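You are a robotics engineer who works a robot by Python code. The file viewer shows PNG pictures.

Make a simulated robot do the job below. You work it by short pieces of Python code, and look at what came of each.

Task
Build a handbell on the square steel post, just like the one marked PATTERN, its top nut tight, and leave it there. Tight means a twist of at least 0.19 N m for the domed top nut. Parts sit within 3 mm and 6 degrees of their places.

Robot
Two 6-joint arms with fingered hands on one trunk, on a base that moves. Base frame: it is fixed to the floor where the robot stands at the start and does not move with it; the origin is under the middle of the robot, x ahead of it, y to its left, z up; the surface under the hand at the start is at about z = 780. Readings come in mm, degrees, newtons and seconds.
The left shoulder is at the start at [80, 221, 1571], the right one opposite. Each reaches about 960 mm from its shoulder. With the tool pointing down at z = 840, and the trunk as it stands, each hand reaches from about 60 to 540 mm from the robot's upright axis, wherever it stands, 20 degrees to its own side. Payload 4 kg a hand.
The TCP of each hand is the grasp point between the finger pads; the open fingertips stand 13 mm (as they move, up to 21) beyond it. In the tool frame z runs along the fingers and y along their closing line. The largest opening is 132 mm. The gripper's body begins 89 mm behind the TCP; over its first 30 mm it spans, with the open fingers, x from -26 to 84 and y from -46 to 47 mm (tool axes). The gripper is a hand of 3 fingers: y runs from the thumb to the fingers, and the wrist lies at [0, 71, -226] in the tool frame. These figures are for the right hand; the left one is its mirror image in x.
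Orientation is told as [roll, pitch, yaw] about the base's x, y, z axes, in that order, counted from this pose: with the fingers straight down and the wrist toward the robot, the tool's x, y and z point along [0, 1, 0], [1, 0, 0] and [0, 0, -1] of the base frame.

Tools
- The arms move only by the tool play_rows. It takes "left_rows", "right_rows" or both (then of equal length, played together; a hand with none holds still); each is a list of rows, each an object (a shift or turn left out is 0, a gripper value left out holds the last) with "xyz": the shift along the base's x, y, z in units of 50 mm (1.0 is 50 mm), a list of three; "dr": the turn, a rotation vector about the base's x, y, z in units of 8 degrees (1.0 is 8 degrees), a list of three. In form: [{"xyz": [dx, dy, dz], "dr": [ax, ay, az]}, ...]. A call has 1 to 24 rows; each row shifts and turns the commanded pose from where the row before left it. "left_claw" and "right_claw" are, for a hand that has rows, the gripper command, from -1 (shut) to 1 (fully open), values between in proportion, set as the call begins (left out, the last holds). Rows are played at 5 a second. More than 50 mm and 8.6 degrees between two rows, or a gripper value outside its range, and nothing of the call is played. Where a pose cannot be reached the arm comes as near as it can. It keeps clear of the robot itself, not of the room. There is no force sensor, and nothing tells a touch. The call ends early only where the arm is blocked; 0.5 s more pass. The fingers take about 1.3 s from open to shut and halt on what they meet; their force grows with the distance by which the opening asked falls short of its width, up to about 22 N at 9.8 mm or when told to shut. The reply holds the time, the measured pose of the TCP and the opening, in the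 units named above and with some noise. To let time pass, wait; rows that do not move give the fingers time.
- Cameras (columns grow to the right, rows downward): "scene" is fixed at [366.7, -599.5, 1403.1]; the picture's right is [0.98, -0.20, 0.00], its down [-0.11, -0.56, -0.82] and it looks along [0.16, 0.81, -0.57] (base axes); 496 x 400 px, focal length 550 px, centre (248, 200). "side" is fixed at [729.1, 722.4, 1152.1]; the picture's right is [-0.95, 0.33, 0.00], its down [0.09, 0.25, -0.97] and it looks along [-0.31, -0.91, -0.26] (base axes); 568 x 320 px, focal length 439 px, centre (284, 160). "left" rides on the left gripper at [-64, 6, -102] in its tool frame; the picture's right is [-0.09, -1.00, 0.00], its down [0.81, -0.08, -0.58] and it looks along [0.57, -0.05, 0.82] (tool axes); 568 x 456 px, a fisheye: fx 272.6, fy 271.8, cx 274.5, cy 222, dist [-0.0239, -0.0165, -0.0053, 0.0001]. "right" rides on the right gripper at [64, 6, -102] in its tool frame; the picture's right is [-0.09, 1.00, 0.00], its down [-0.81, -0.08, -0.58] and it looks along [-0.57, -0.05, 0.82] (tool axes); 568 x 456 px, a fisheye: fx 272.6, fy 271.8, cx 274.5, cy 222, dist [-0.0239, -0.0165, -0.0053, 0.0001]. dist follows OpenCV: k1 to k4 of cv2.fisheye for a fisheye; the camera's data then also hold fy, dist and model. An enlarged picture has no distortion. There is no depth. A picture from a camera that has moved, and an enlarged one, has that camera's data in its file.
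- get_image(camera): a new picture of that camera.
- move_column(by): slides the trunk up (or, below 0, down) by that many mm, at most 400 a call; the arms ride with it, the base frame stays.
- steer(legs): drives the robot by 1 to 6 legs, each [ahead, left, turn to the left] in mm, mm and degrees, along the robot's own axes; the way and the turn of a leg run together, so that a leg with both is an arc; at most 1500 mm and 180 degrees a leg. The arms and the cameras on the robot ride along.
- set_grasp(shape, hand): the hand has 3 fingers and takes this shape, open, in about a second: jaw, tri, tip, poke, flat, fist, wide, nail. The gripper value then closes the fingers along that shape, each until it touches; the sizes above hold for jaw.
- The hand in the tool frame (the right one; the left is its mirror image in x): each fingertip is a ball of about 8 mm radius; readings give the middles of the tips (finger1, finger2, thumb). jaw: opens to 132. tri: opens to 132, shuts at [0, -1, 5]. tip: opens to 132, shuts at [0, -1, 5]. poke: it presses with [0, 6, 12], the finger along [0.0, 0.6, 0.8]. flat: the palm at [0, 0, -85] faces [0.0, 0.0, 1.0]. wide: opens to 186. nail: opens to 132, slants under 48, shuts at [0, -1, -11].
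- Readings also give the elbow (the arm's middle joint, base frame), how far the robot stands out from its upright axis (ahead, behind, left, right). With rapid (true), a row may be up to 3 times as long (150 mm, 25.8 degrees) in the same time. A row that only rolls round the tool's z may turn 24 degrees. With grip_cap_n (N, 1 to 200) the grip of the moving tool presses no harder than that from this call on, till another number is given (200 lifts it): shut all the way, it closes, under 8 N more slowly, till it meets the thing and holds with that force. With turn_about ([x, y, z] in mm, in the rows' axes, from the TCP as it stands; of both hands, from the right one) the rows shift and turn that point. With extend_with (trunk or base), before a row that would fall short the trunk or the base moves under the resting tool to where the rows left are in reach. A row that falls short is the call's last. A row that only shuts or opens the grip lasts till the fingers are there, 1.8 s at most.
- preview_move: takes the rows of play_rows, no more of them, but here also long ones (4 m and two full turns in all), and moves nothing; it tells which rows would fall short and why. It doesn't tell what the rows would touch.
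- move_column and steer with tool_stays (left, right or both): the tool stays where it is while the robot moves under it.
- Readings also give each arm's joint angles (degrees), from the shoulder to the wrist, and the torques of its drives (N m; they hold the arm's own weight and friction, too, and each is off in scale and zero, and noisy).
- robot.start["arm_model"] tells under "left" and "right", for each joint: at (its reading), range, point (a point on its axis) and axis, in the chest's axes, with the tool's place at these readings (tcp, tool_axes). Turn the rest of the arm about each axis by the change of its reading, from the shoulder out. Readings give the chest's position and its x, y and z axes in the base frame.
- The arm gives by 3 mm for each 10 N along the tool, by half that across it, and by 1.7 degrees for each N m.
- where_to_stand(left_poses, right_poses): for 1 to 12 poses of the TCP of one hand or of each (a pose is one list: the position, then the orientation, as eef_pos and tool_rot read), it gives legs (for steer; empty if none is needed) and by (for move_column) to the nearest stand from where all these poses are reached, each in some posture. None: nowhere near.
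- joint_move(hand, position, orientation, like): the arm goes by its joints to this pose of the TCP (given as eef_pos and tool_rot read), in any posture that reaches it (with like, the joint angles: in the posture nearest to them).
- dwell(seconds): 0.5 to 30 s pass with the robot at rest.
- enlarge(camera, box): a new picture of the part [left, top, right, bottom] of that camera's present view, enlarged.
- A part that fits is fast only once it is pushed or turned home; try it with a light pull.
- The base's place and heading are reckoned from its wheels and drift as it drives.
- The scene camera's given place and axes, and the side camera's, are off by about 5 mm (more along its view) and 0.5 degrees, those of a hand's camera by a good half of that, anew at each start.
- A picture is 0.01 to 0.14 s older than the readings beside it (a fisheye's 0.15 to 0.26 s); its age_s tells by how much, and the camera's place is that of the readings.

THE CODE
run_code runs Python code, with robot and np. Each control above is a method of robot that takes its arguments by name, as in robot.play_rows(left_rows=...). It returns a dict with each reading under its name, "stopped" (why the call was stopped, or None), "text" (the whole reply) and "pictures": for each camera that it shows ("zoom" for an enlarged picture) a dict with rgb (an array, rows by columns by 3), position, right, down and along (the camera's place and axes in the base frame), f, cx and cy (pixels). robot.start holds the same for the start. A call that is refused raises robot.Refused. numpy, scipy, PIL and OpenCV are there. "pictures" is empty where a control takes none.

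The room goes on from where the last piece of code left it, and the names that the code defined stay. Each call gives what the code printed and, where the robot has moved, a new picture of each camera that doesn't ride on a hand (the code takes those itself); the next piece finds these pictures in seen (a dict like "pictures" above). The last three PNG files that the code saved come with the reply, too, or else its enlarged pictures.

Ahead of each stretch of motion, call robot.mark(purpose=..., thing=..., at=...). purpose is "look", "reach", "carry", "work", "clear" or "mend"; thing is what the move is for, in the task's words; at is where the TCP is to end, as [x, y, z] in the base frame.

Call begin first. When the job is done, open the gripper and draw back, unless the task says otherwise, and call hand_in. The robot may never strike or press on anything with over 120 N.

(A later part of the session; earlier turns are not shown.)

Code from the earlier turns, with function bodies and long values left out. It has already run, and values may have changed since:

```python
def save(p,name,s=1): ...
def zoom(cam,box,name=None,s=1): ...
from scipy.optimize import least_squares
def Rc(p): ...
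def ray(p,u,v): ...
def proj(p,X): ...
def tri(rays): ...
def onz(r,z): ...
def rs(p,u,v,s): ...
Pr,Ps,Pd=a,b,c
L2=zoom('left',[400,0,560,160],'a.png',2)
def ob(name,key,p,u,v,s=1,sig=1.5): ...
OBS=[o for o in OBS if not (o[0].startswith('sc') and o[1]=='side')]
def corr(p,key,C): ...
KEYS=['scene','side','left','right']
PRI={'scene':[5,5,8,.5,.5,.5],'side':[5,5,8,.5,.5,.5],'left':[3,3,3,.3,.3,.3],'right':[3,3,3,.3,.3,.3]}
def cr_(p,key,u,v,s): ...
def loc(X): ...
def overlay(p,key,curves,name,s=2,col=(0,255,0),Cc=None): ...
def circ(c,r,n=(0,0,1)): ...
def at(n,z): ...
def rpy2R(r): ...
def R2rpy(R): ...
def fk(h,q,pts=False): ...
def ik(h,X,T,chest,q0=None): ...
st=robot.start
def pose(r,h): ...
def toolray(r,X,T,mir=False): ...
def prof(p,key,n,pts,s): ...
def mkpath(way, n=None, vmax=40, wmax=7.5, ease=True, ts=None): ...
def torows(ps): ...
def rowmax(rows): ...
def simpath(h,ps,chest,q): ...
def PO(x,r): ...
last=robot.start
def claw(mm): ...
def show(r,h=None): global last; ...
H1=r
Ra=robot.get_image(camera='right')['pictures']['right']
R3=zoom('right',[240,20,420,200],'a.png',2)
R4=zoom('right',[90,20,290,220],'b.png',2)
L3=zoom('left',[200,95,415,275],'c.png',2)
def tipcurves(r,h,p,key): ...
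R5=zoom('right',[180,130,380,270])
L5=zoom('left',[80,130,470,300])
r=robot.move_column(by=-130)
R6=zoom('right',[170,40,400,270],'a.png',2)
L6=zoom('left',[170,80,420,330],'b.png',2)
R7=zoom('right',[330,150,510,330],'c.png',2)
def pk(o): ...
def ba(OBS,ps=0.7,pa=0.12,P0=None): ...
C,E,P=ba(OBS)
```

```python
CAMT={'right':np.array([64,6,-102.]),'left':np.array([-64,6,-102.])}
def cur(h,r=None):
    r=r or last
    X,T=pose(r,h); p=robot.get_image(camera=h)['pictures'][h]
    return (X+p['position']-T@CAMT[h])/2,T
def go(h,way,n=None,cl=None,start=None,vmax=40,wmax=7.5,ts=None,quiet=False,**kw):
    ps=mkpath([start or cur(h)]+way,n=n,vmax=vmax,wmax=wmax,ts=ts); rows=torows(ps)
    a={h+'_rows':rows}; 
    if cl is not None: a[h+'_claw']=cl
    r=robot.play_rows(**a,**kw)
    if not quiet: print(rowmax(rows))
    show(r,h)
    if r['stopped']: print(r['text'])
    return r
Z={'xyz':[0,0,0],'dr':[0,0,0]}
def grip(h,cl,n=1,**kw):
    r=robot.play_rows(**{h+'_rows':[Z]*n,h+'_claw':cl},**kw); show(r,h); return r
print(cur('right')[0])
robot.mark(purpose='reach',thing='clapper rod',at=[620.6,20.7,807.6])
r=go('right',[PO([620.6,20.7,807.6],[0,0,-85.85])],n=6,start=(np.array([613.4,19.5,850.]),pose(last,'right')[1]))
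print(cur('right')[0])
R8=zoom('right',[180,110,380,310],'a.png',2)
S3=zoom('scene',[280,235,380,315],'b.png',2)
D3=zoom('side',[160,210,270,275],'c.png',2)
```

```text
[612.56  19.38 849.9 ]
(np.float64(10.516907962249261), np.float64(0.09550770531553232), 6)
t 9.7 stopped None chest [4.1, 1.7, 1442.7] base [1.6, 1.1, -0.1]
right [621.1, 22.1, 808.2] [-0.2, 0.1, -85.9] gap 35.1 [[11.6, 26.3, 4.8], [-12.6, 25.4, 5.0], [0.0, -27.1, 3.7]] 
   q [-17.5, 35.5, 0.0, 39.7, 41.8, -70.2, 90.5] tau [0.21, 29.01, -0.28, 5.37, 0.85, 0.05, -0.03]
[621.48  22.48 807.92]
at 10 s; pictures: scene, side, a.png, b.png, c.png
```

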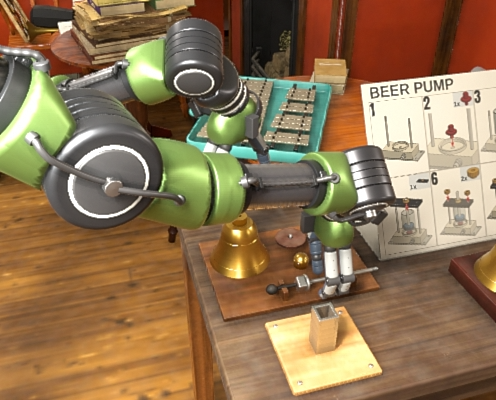

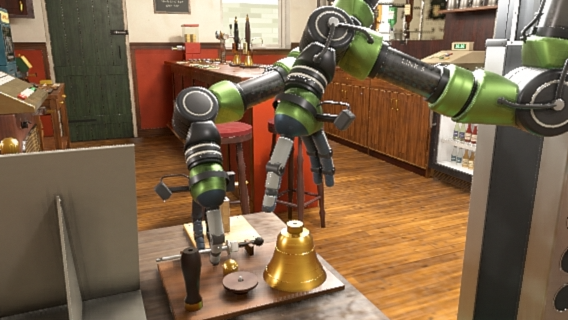

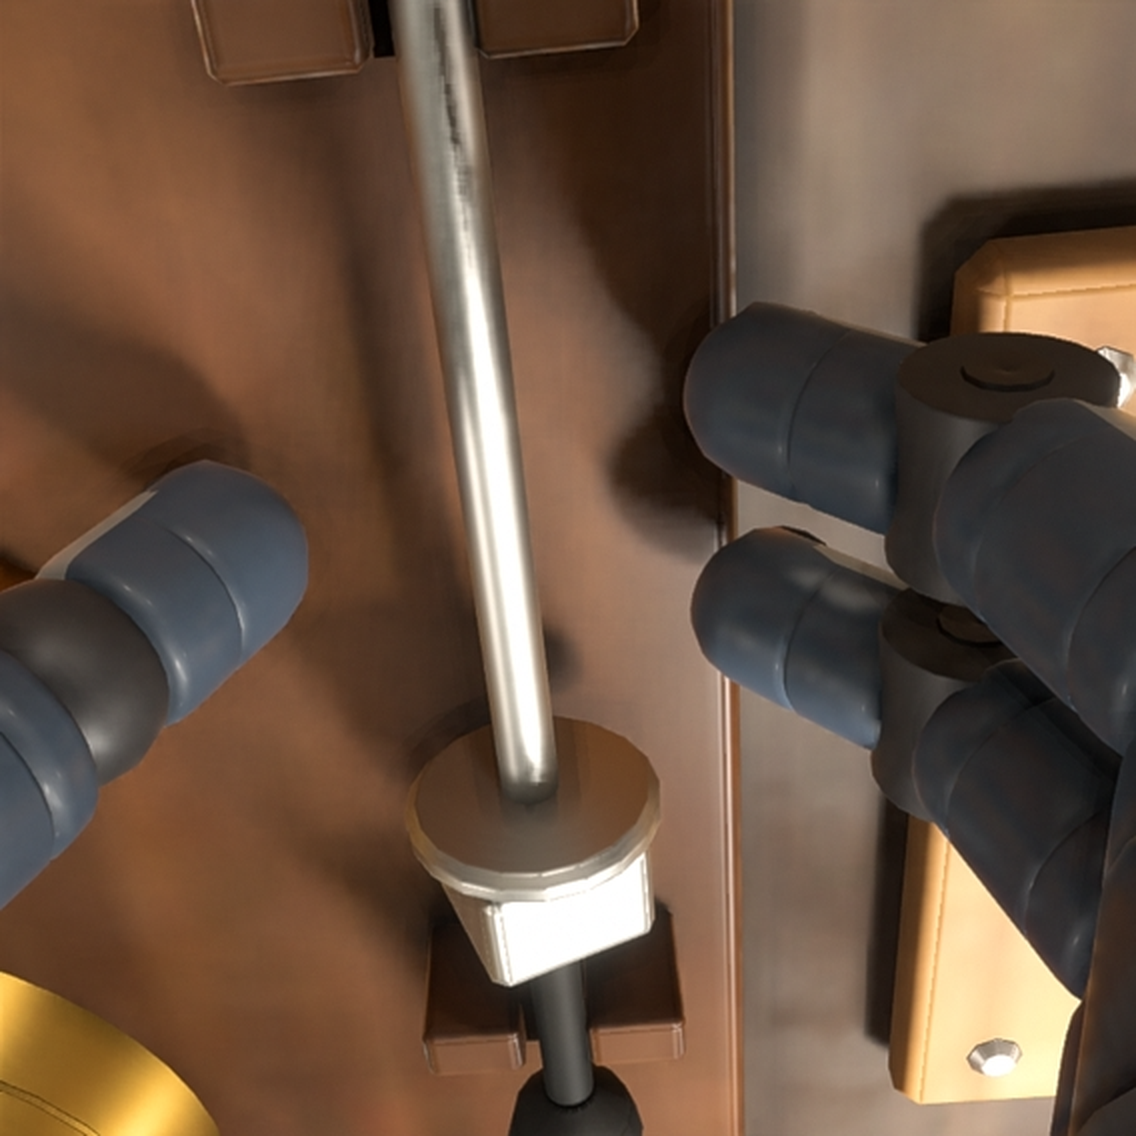

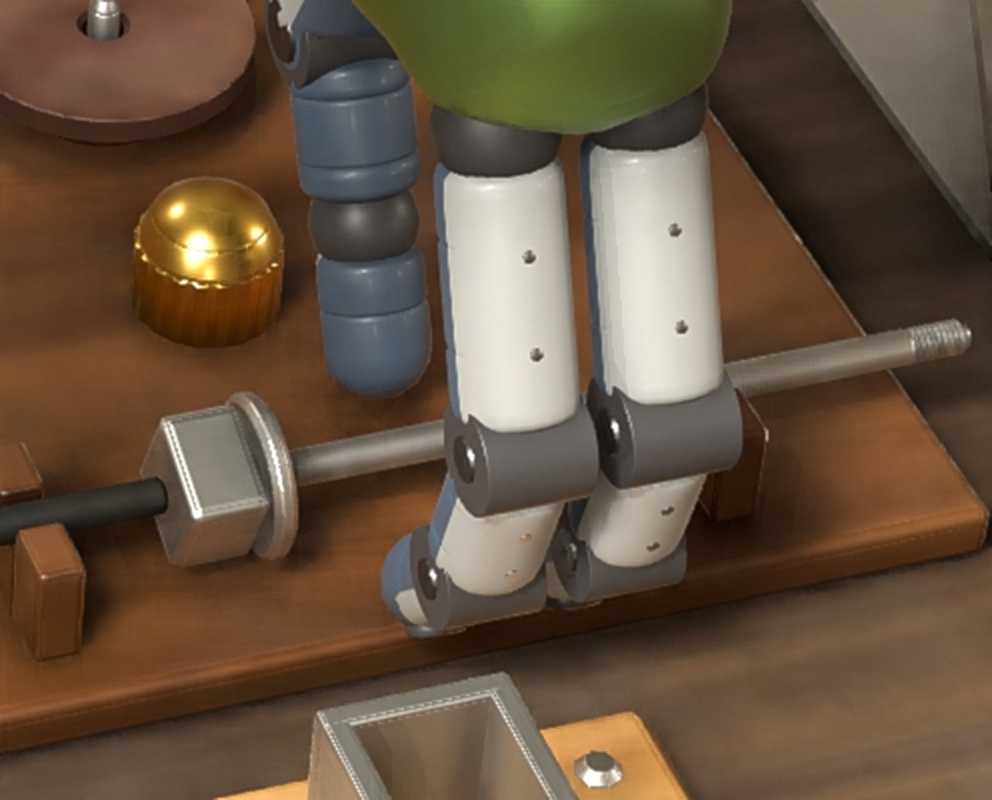

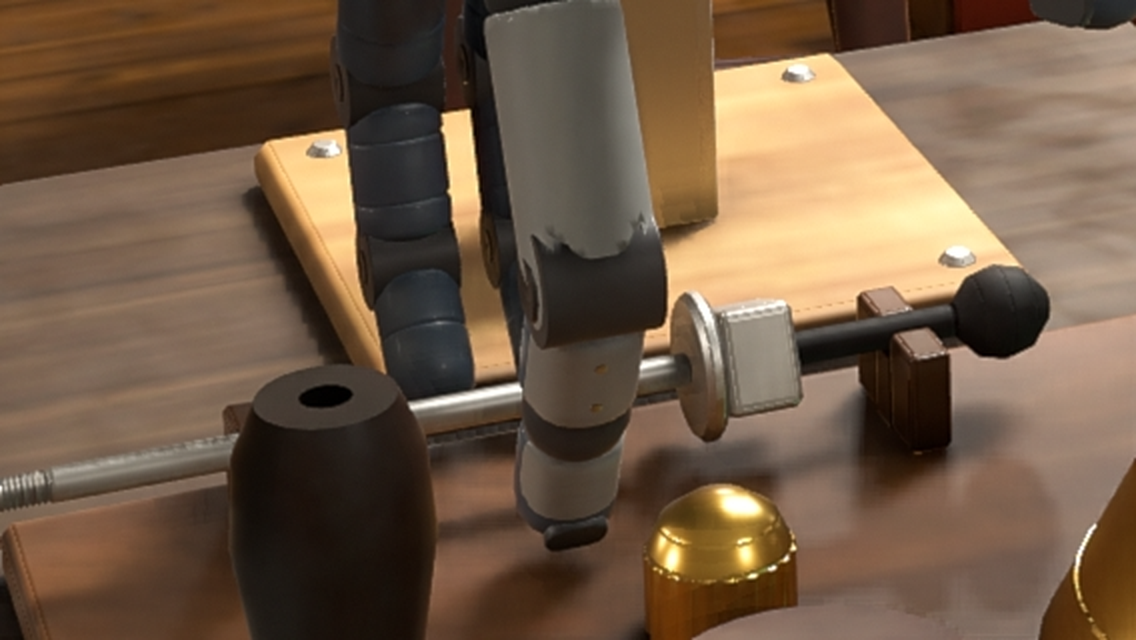

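```python
overlay(S3,'scene',tipcurves(last,'right',S3,'scene'),'a.png',2)
overlay(D3,'side',tipcurves(last,'right',D3,'side'),'b.png',2)
```

```text
at 10 s; pictures: a.png, b.png
```

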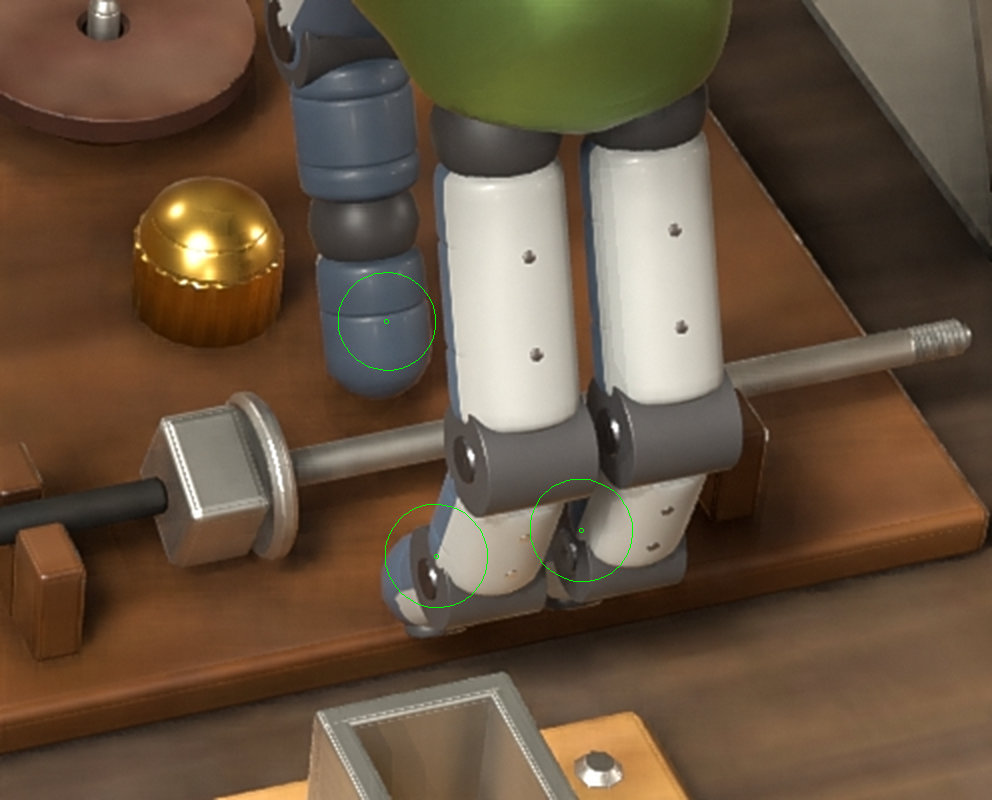

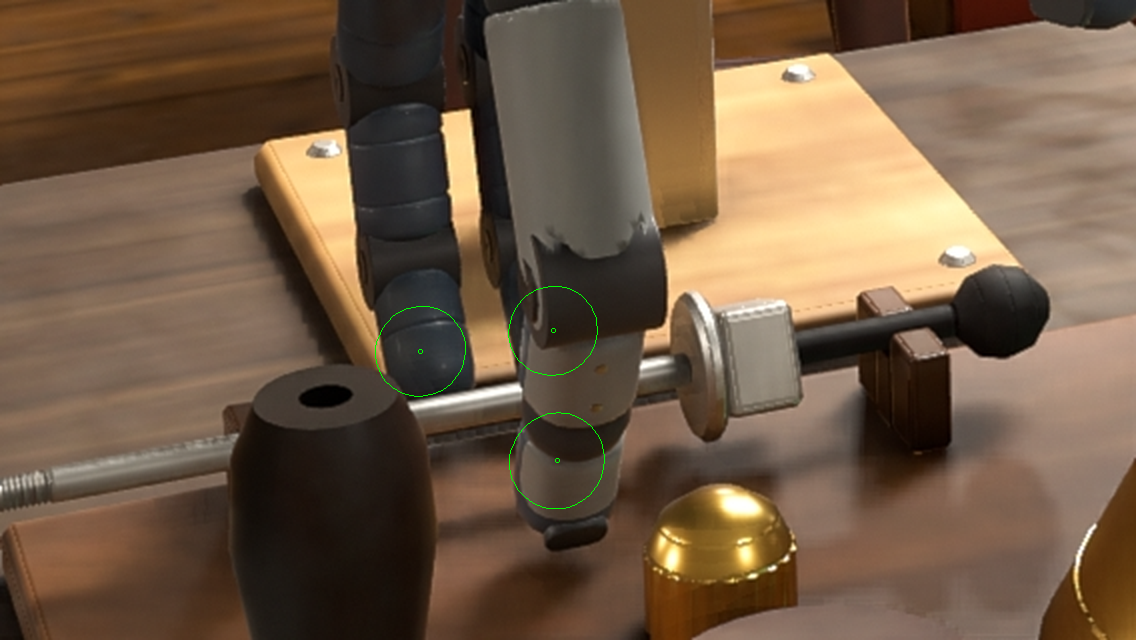

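```python
robot.mark(purpose='reach',thing='clapper rod',at=[620.6,21,809.5])
r=robot.play_rows(right_rows=[{'xyz':[0,-1.1/50,1.6/50],'dr':[0,0,0]},Z,Z,Z],right_claw=-1); show(r,'right')
R9=zoom('right',[180,110,380,310],'a.png',2)
S3=zoom('scene',[280,235,380,315],'b.png',2)
```

```text
t 11.1 stopped None chest [4.0, 1.9, 1442.7] base [1.6, 1.1, -0.1]
right [620.4, 21.0, 809.8] [-0.1, 0.2, -85.9] gap 0.0 [[11.6, 9.4, 6.8], [-11.7, 9.5, 5.7], [0.2, -11.2, 5.4]] 
   q [-17.4, 35.2, 0.0, 40.5, 41.7, -70.6, 90.7] tau [0.6, 28.92, 0.24, 5.5, 0.57, -0.29, -0.03]
at 11 s; pictures: scene, side, a.png, b.png
```

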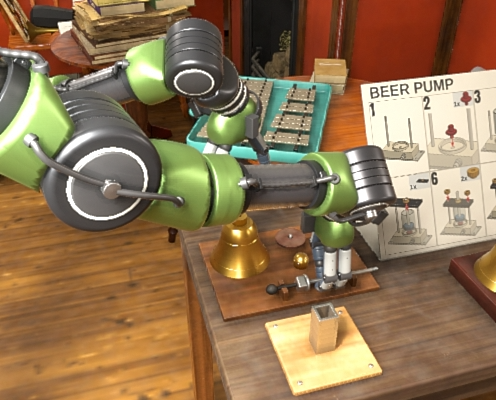

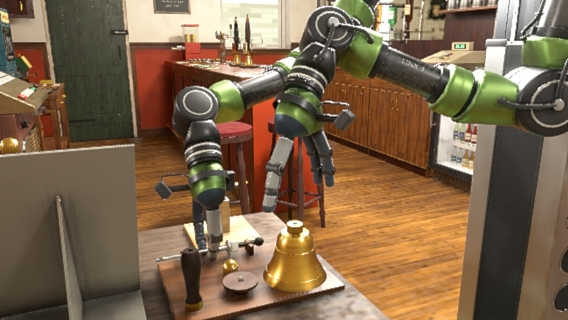

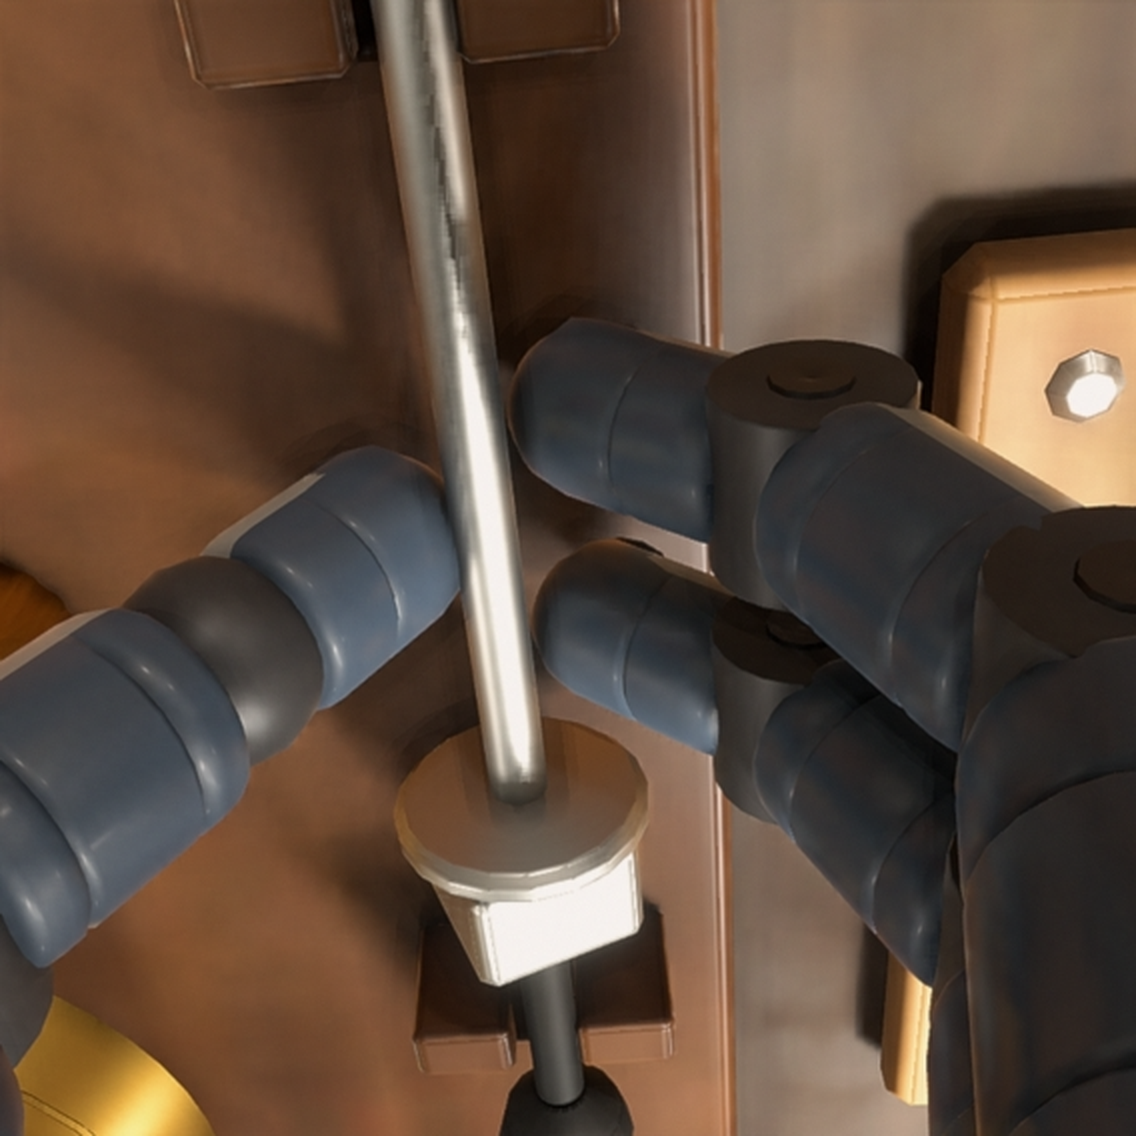

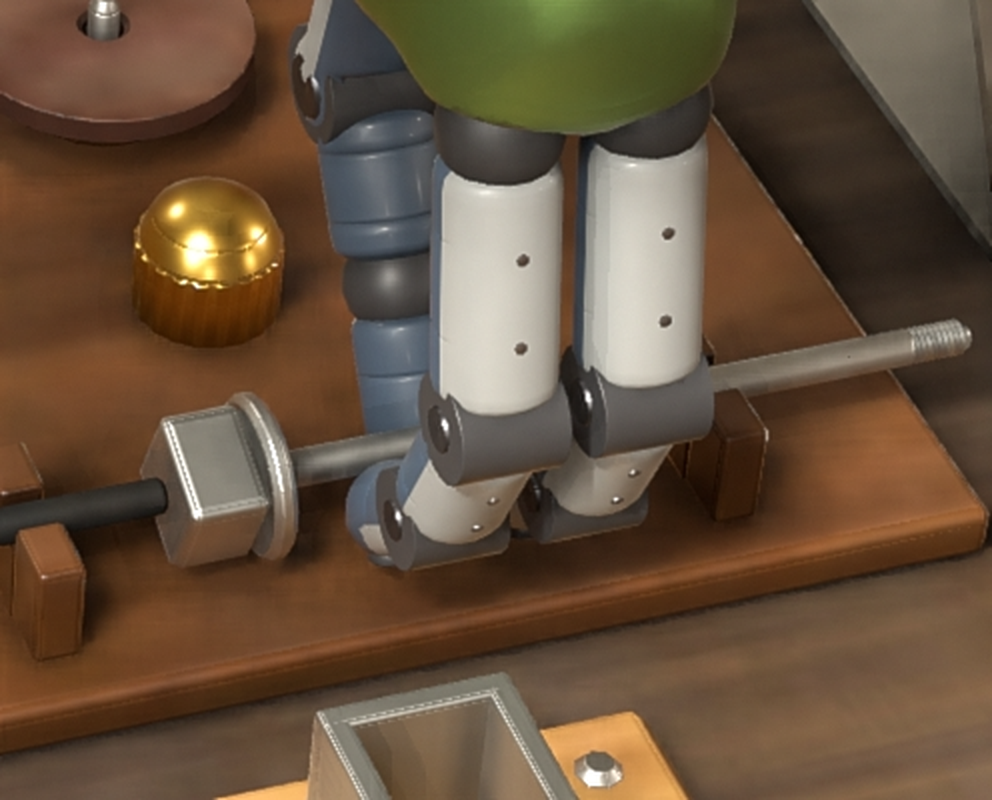

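```python
robot.mark(purpose='carry',thing='clapper rod',at=[620.5,21,850])
X,T=cur('right')
r=go('right',[(X+[0,0,40],T)],n=5,start=(X,T))
R10=zoom('right',[180,110,380,310],'a.png',2)
S4=zoom('scene',[250,215,390,315],'b.png',2)
D4=zoom('side',[145,195,275,275],'c.png',2)
```

```text
(np.float64(12.941176470588289), np.float64(0.0), 5)
t 12.8 stopped None chest [4.1, 1.7, 1442.7] base [1.6, 1.1, -0.1]
right [620.6, 20.0, 848.2] [-0.1, 0.2, -85.9] gap 0.0 [[12.3, 1.9, 2.9], [-12.0, 2.0, 3.4], [0.6, -0.5, 0.7]] 
   q [-17.4, 32.2, 0.0, 52.7, 40.0, -77.5, 96.9] tau [-0.44, 29.05, -0.34, 6.0, 0.7, -0.02, 0.06]
at 13 s; pictures: scene, side, a.png, b.png, c.png
```

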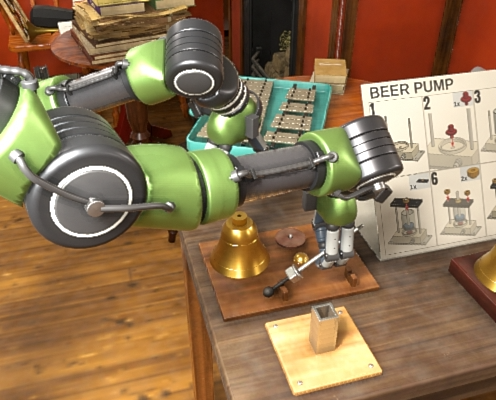

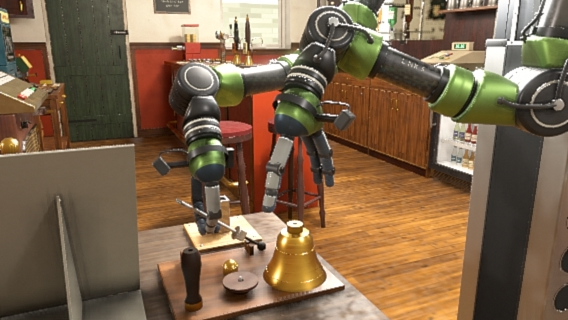

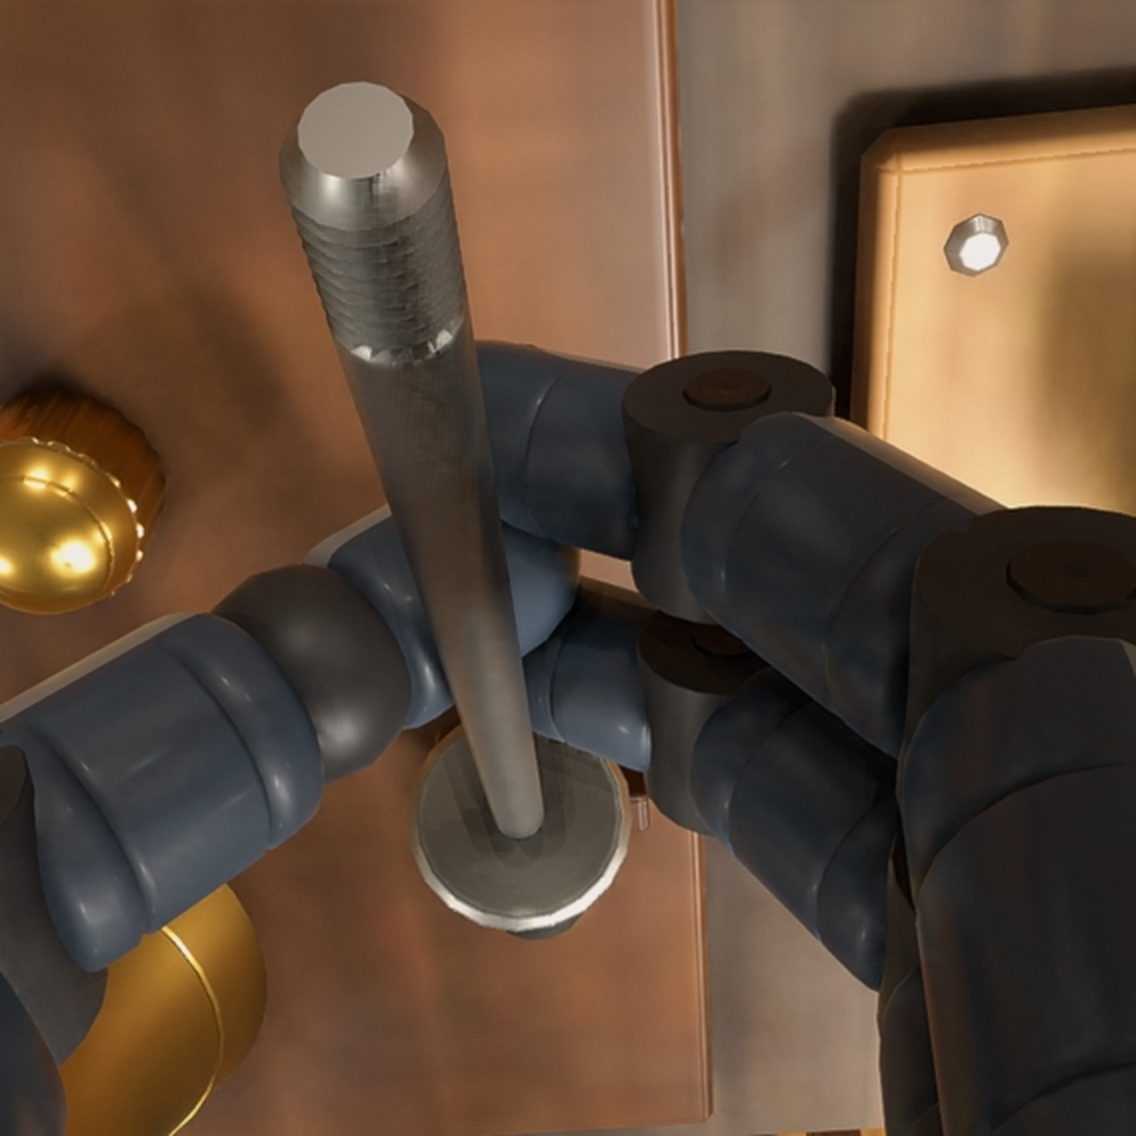

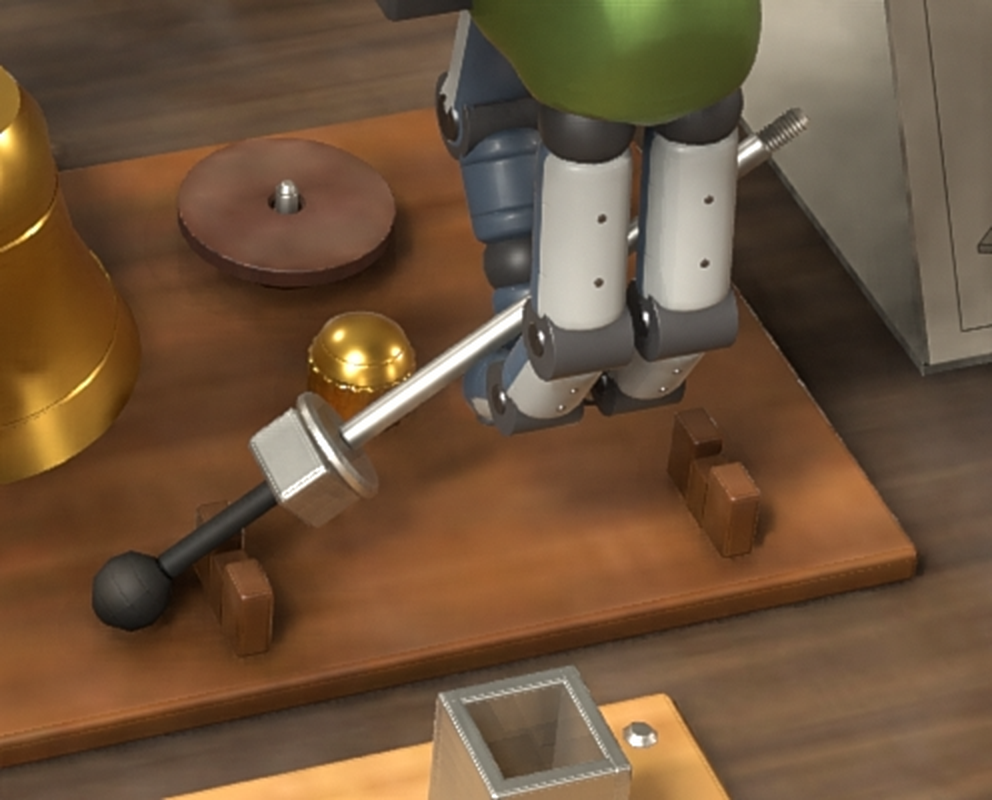

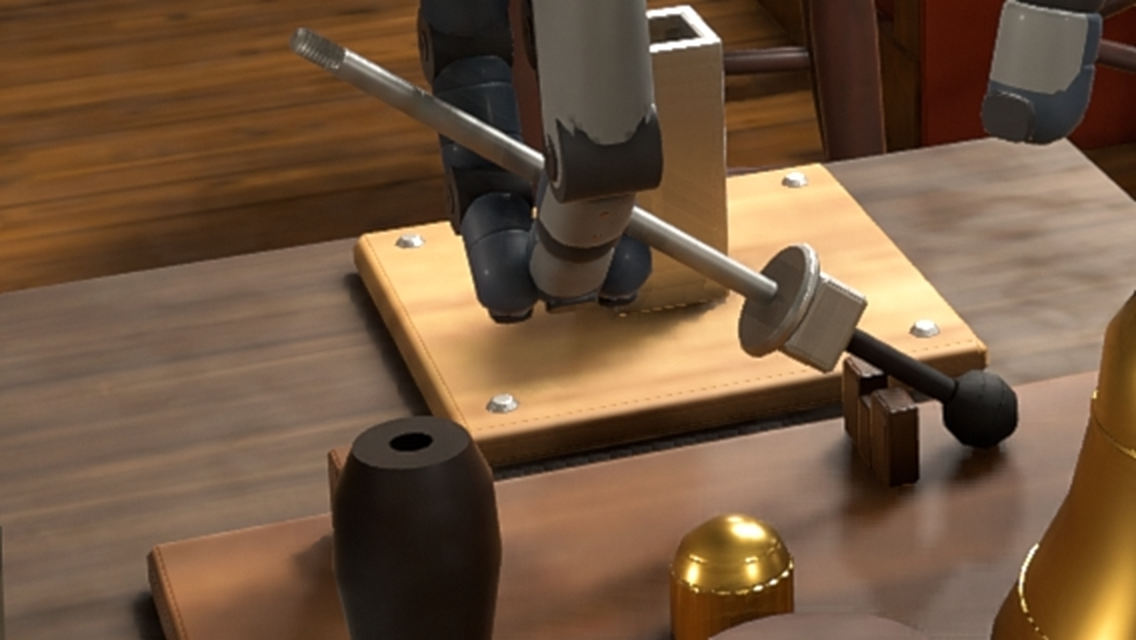

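```python
L7=zoom('left',[190,190,370,330],'a.png',2)
bl=tri([cr_(S4,'scene',131,590,2),cr_(D4,'side',981,408,2)]); tp=tri([cr_(S4,'scene',803,116,2),cr_(D4,'side',295,40,2),cr_(R10,'right',355,130,2)])
print(bl,tp,np.linalg.norm(tp[0]-bl[0]))
d=(tp[0]-bl[0])/np.linalg.norm(tp[0]-bl[0]); print(d,np.degrees(np.arcsin(d[2])),np.degrees(np.arctan2(d[1],d[0])))
X,T=cur('right')
for s_ in (0,17,42,58,80,90,100,110): print(s_,bl[0]+d*s_,T.T@(bl[0]+d*s_-X))
```

```text
(array([526.94,  18.52, 795.78]), array([0.02, 0.02])) (array([672.63,  20.65, 902.89]), array([0.67, 0.53, 0.6 ])) 180.8343243091355
[0.81 0.01 0.59] 36.32051064233496 0.8371515080511016
0 [526.94  18.52 795.78] [-93.4   -5.76  52.87]
17 [540.64  18.72 805.85] [-79.74  -5.02  42.77]
42 [560.78  19.02 820.66] [-59.66  -3.92  27.92]
58 [573.67  19.21 830.14] [-46.8   -3.22  18.42]
80 [591.39  19.47 843.17] [-29.13  -2.26   5.36]
90 [599.45  19.58 849.09] [-21.09  -1.82  -0.58]
100 [607.5   19.7  855.01] [-13.06  -1.38  -6.52]
110 [615.56  19.82 860.94] [ -5.03  -0.95 -12.46]
at 13 s; pictures: a.png
```

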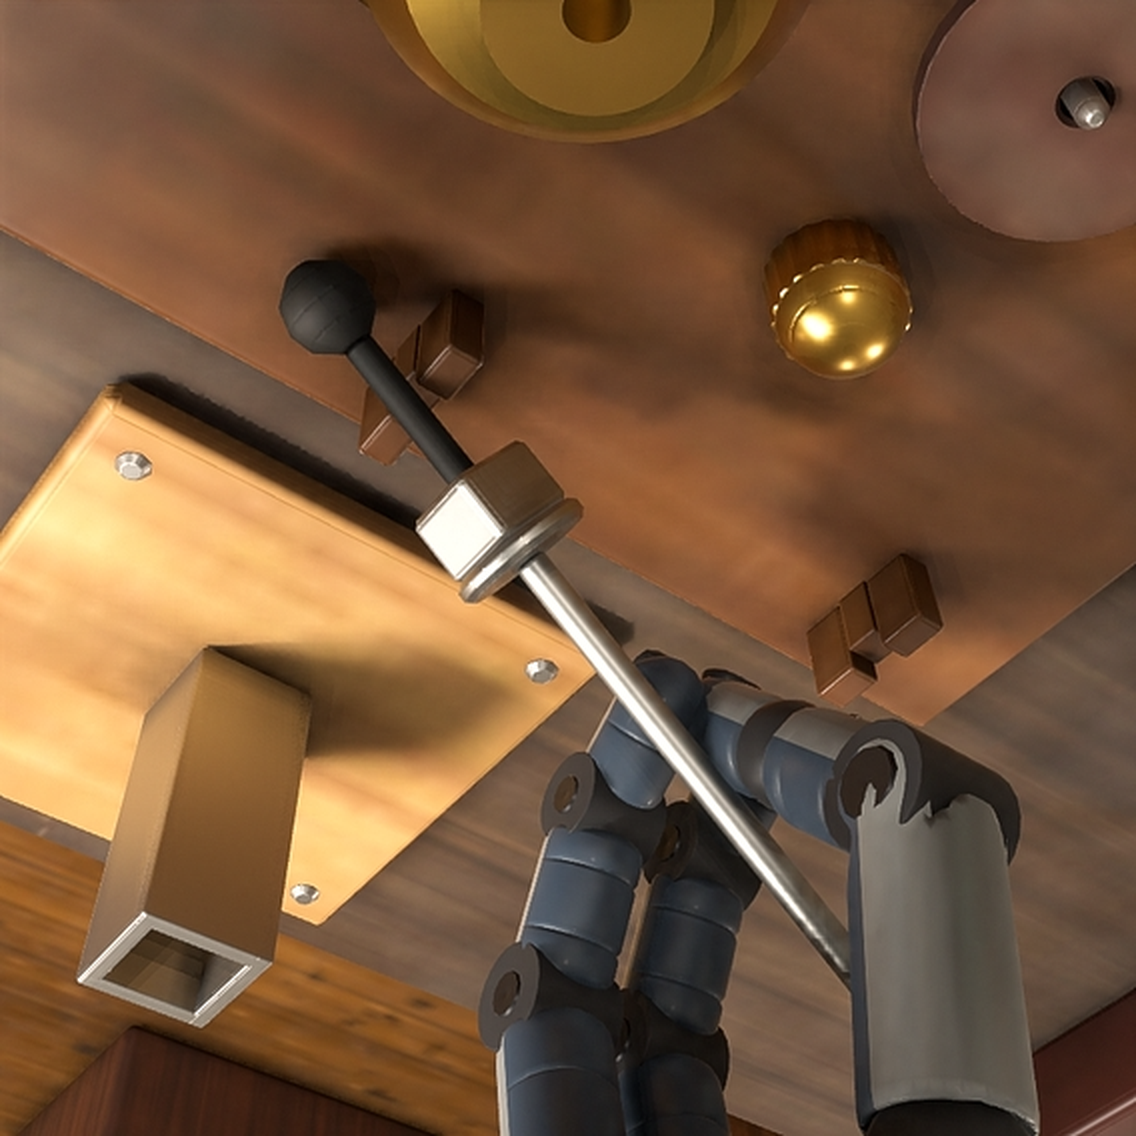

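```python
robot.mark(purpose='mend',thing='clapper rod',at=[620.5,20.3,807])
X,T=cur('right'); print(X)
r=go('right',[(X+[0,-1.5,-15],T),(np.array([620.5,20.3,807.]),T)],n=9,start=(X,T))
S4=zoom('scene',[250,215,390,315],'b.png',2)
D4=zoom('side',[145,195,275,275],'c.png',2)
R10=zoom('right',[150,20,400,310],'a.png',2)
```

```text
[620.62  19.28 848.47]
(np.float64(5.89708365532457), np.float64(0.0), 9)
t 15.0 stopped None chest [4.2, 1.8, 1442.7] base [1.6, 1.1, -0.1]
right [619.2, 21.7, 807.9] [0.2, -0.1, -85.9] gap 0.0 [[12.5, 3.4, 3.7], [-11.3, 2.4, 3.8], [-0.8, -2.8, 1.1]] 
   q [-17.5, 35.1, 0.0, 40.5, 41.6, -70.2, 90.6] tau [-0.28, 28.95, 0.24, 5.9, 0.72, 0.04, 0.01]
at 15 s; pictures: scene, side, b.png, c.png, a.png
```

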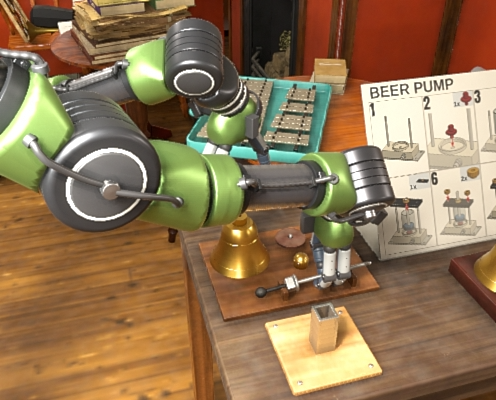

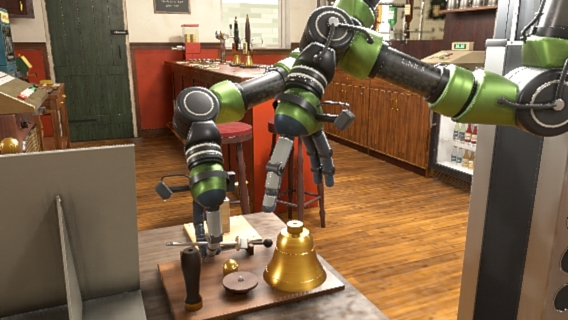

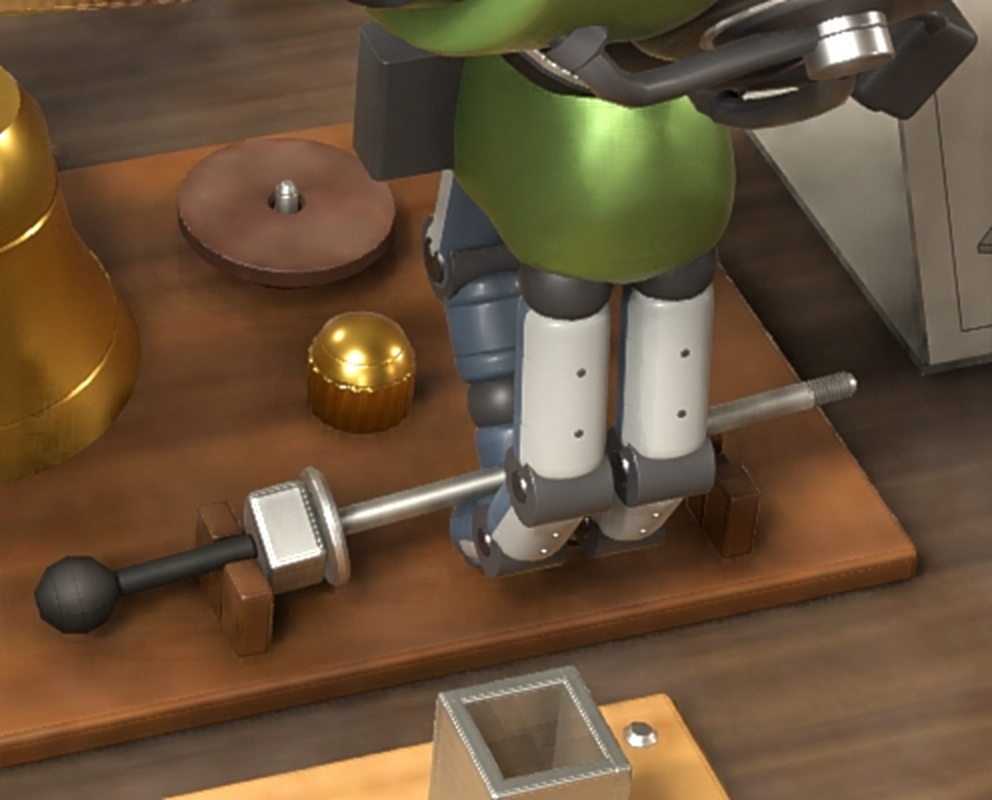

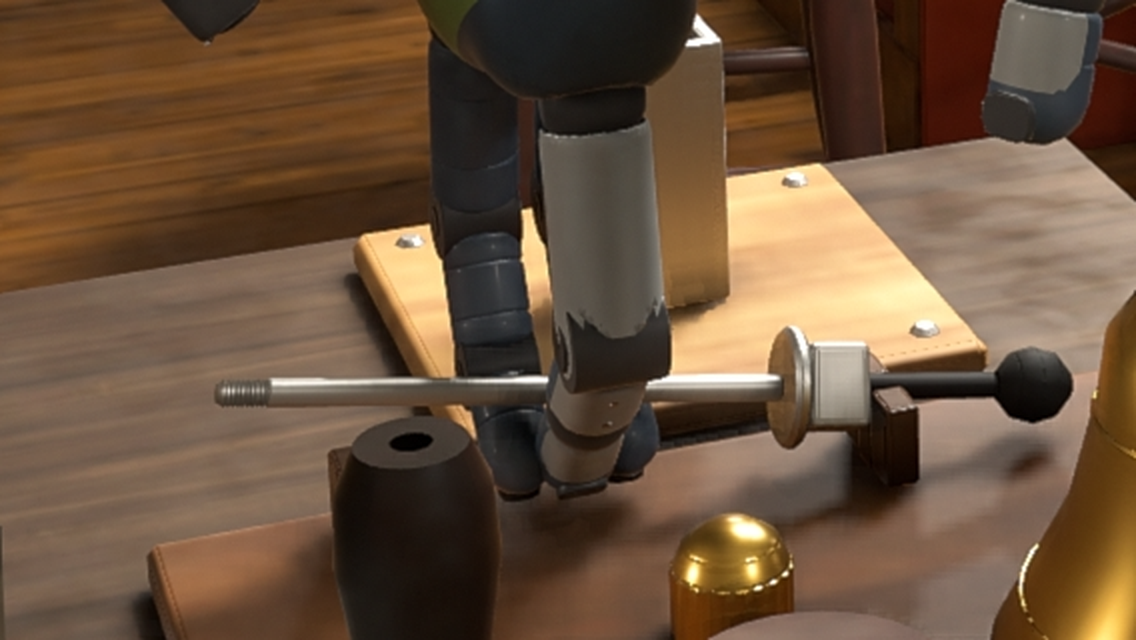

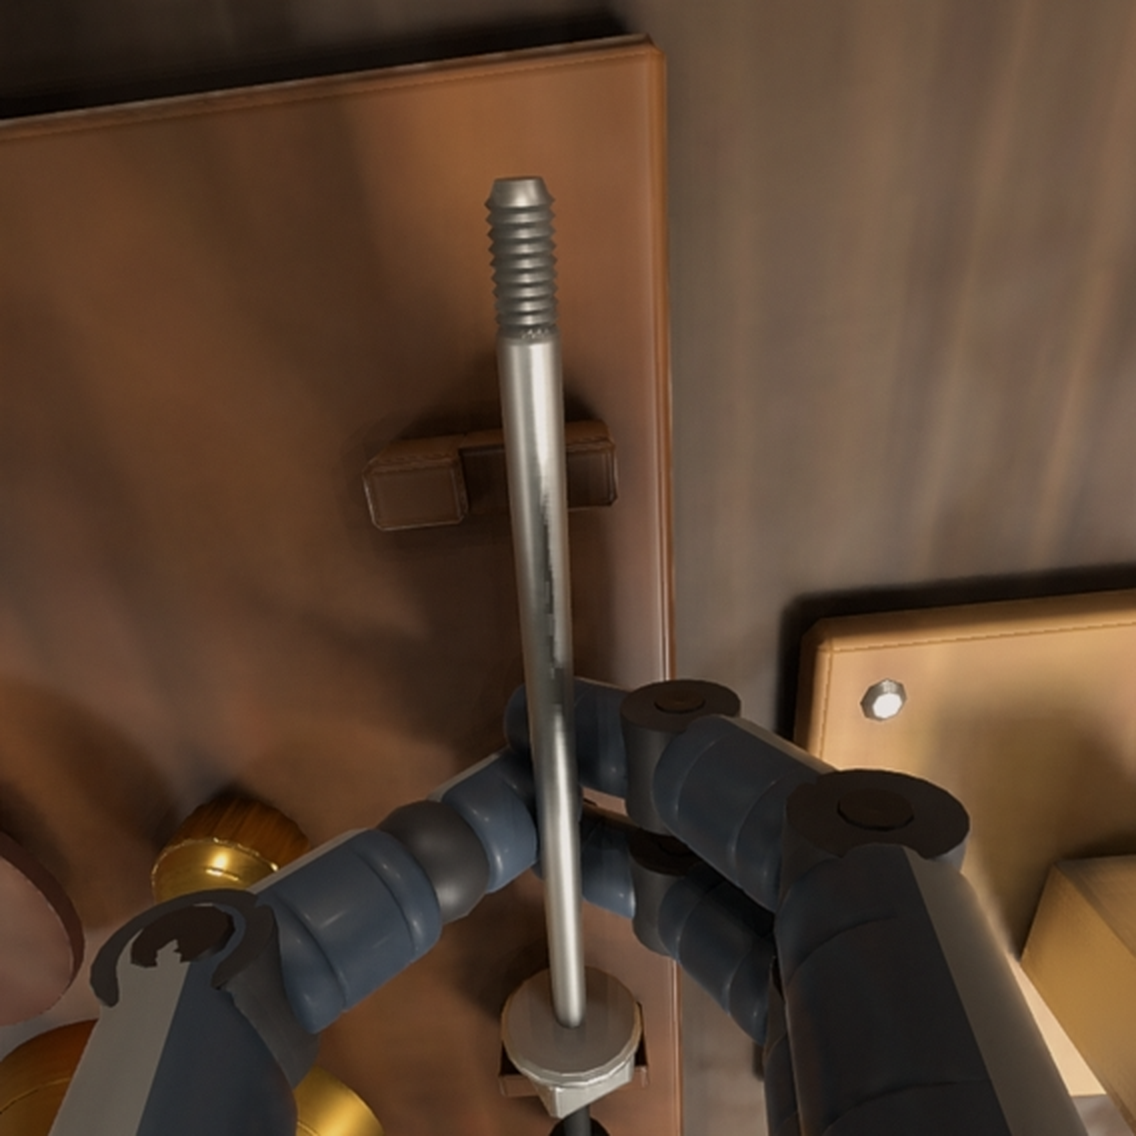

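```python
L7=zoom('left',[190,190,370,330],'a.png',2)
S5=zoom('scene',[255,268,315,308],'b.png',2)
D5=zoom('side',[225,228,285,262],'c.png',2)
bl=tri([cr_(S4,'scene',76,594,2),cr_(D4,'side',1034,385,2)]); tp=tri([cr_(S4,'scene',857,381,2),cr_(D4,'side',214,394,2),cr_(R10,'right',519,178,2)])
print(bl,tp,np.linalg.norm(tp[0]-bl[0]))
d=(tp[0]-bl[0])/np.linalg.norm(tp[0]-bl[0]); print(d,np.degrees(np.arcsin(d[2])),np.degrees(np.arctan2(d[1],d[0])))
X,T=cur('right')
for s_ in (0,17,37,42,58,80,90,100,110,155): print(s_,bl[0]+d*s_,T.T@(bl[0]+d*s_-X))
print('far slot',onz(cr_(R10,'right',467,520,2),808),onz(cr_(R10,'right',615,503,2),808),onz(cr_(R10,'right',374,530,2),808))
```

```text
(array([513.91,  16.84, 798.68]), array([0.11, 0.11])) (array([693.95,  19.71, 826.24]), array([0.62, 0.31, 0.67])) 182.15792444925026
[0.99 0.02 0.15] 8.700257471857762 0.9132238076107907
0 [513.91  16.84 798.68] [-106.26   -3.33    8.12]
17 [530.71  17.11 801.25] [-89.47  -2.39   5.61]
37 [550.48  17.42 804.28] [-69.72  -1.29   2.66]
42 [555.42  17.5  805.04] [-64.78  -1.01   1.92]
58 [571.24  17.75 807.46] [-48.98  -0.13  -0.44]
80 [592.98  18.1  810.78] [-27.26   1.09  -3.69]
90 [602.86  18.26 812.3 ] [-17.38   1.64  -5.17]
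100 [612.75  18.42 813.81] [-7.51  2.19 -6.65]
110 [622.63  18.57 815.32] [ 2.37  2.74 -8.13]
155 [667.11  19.28 822.13] [ 46.81   5.23 -14.77]
far slot [662.86  28.61 808.  ] [664.43  10.35 808.  ] [661.93  40.3  808.  ]
at 15 s; pictures: a.png, b.png, c.png
```

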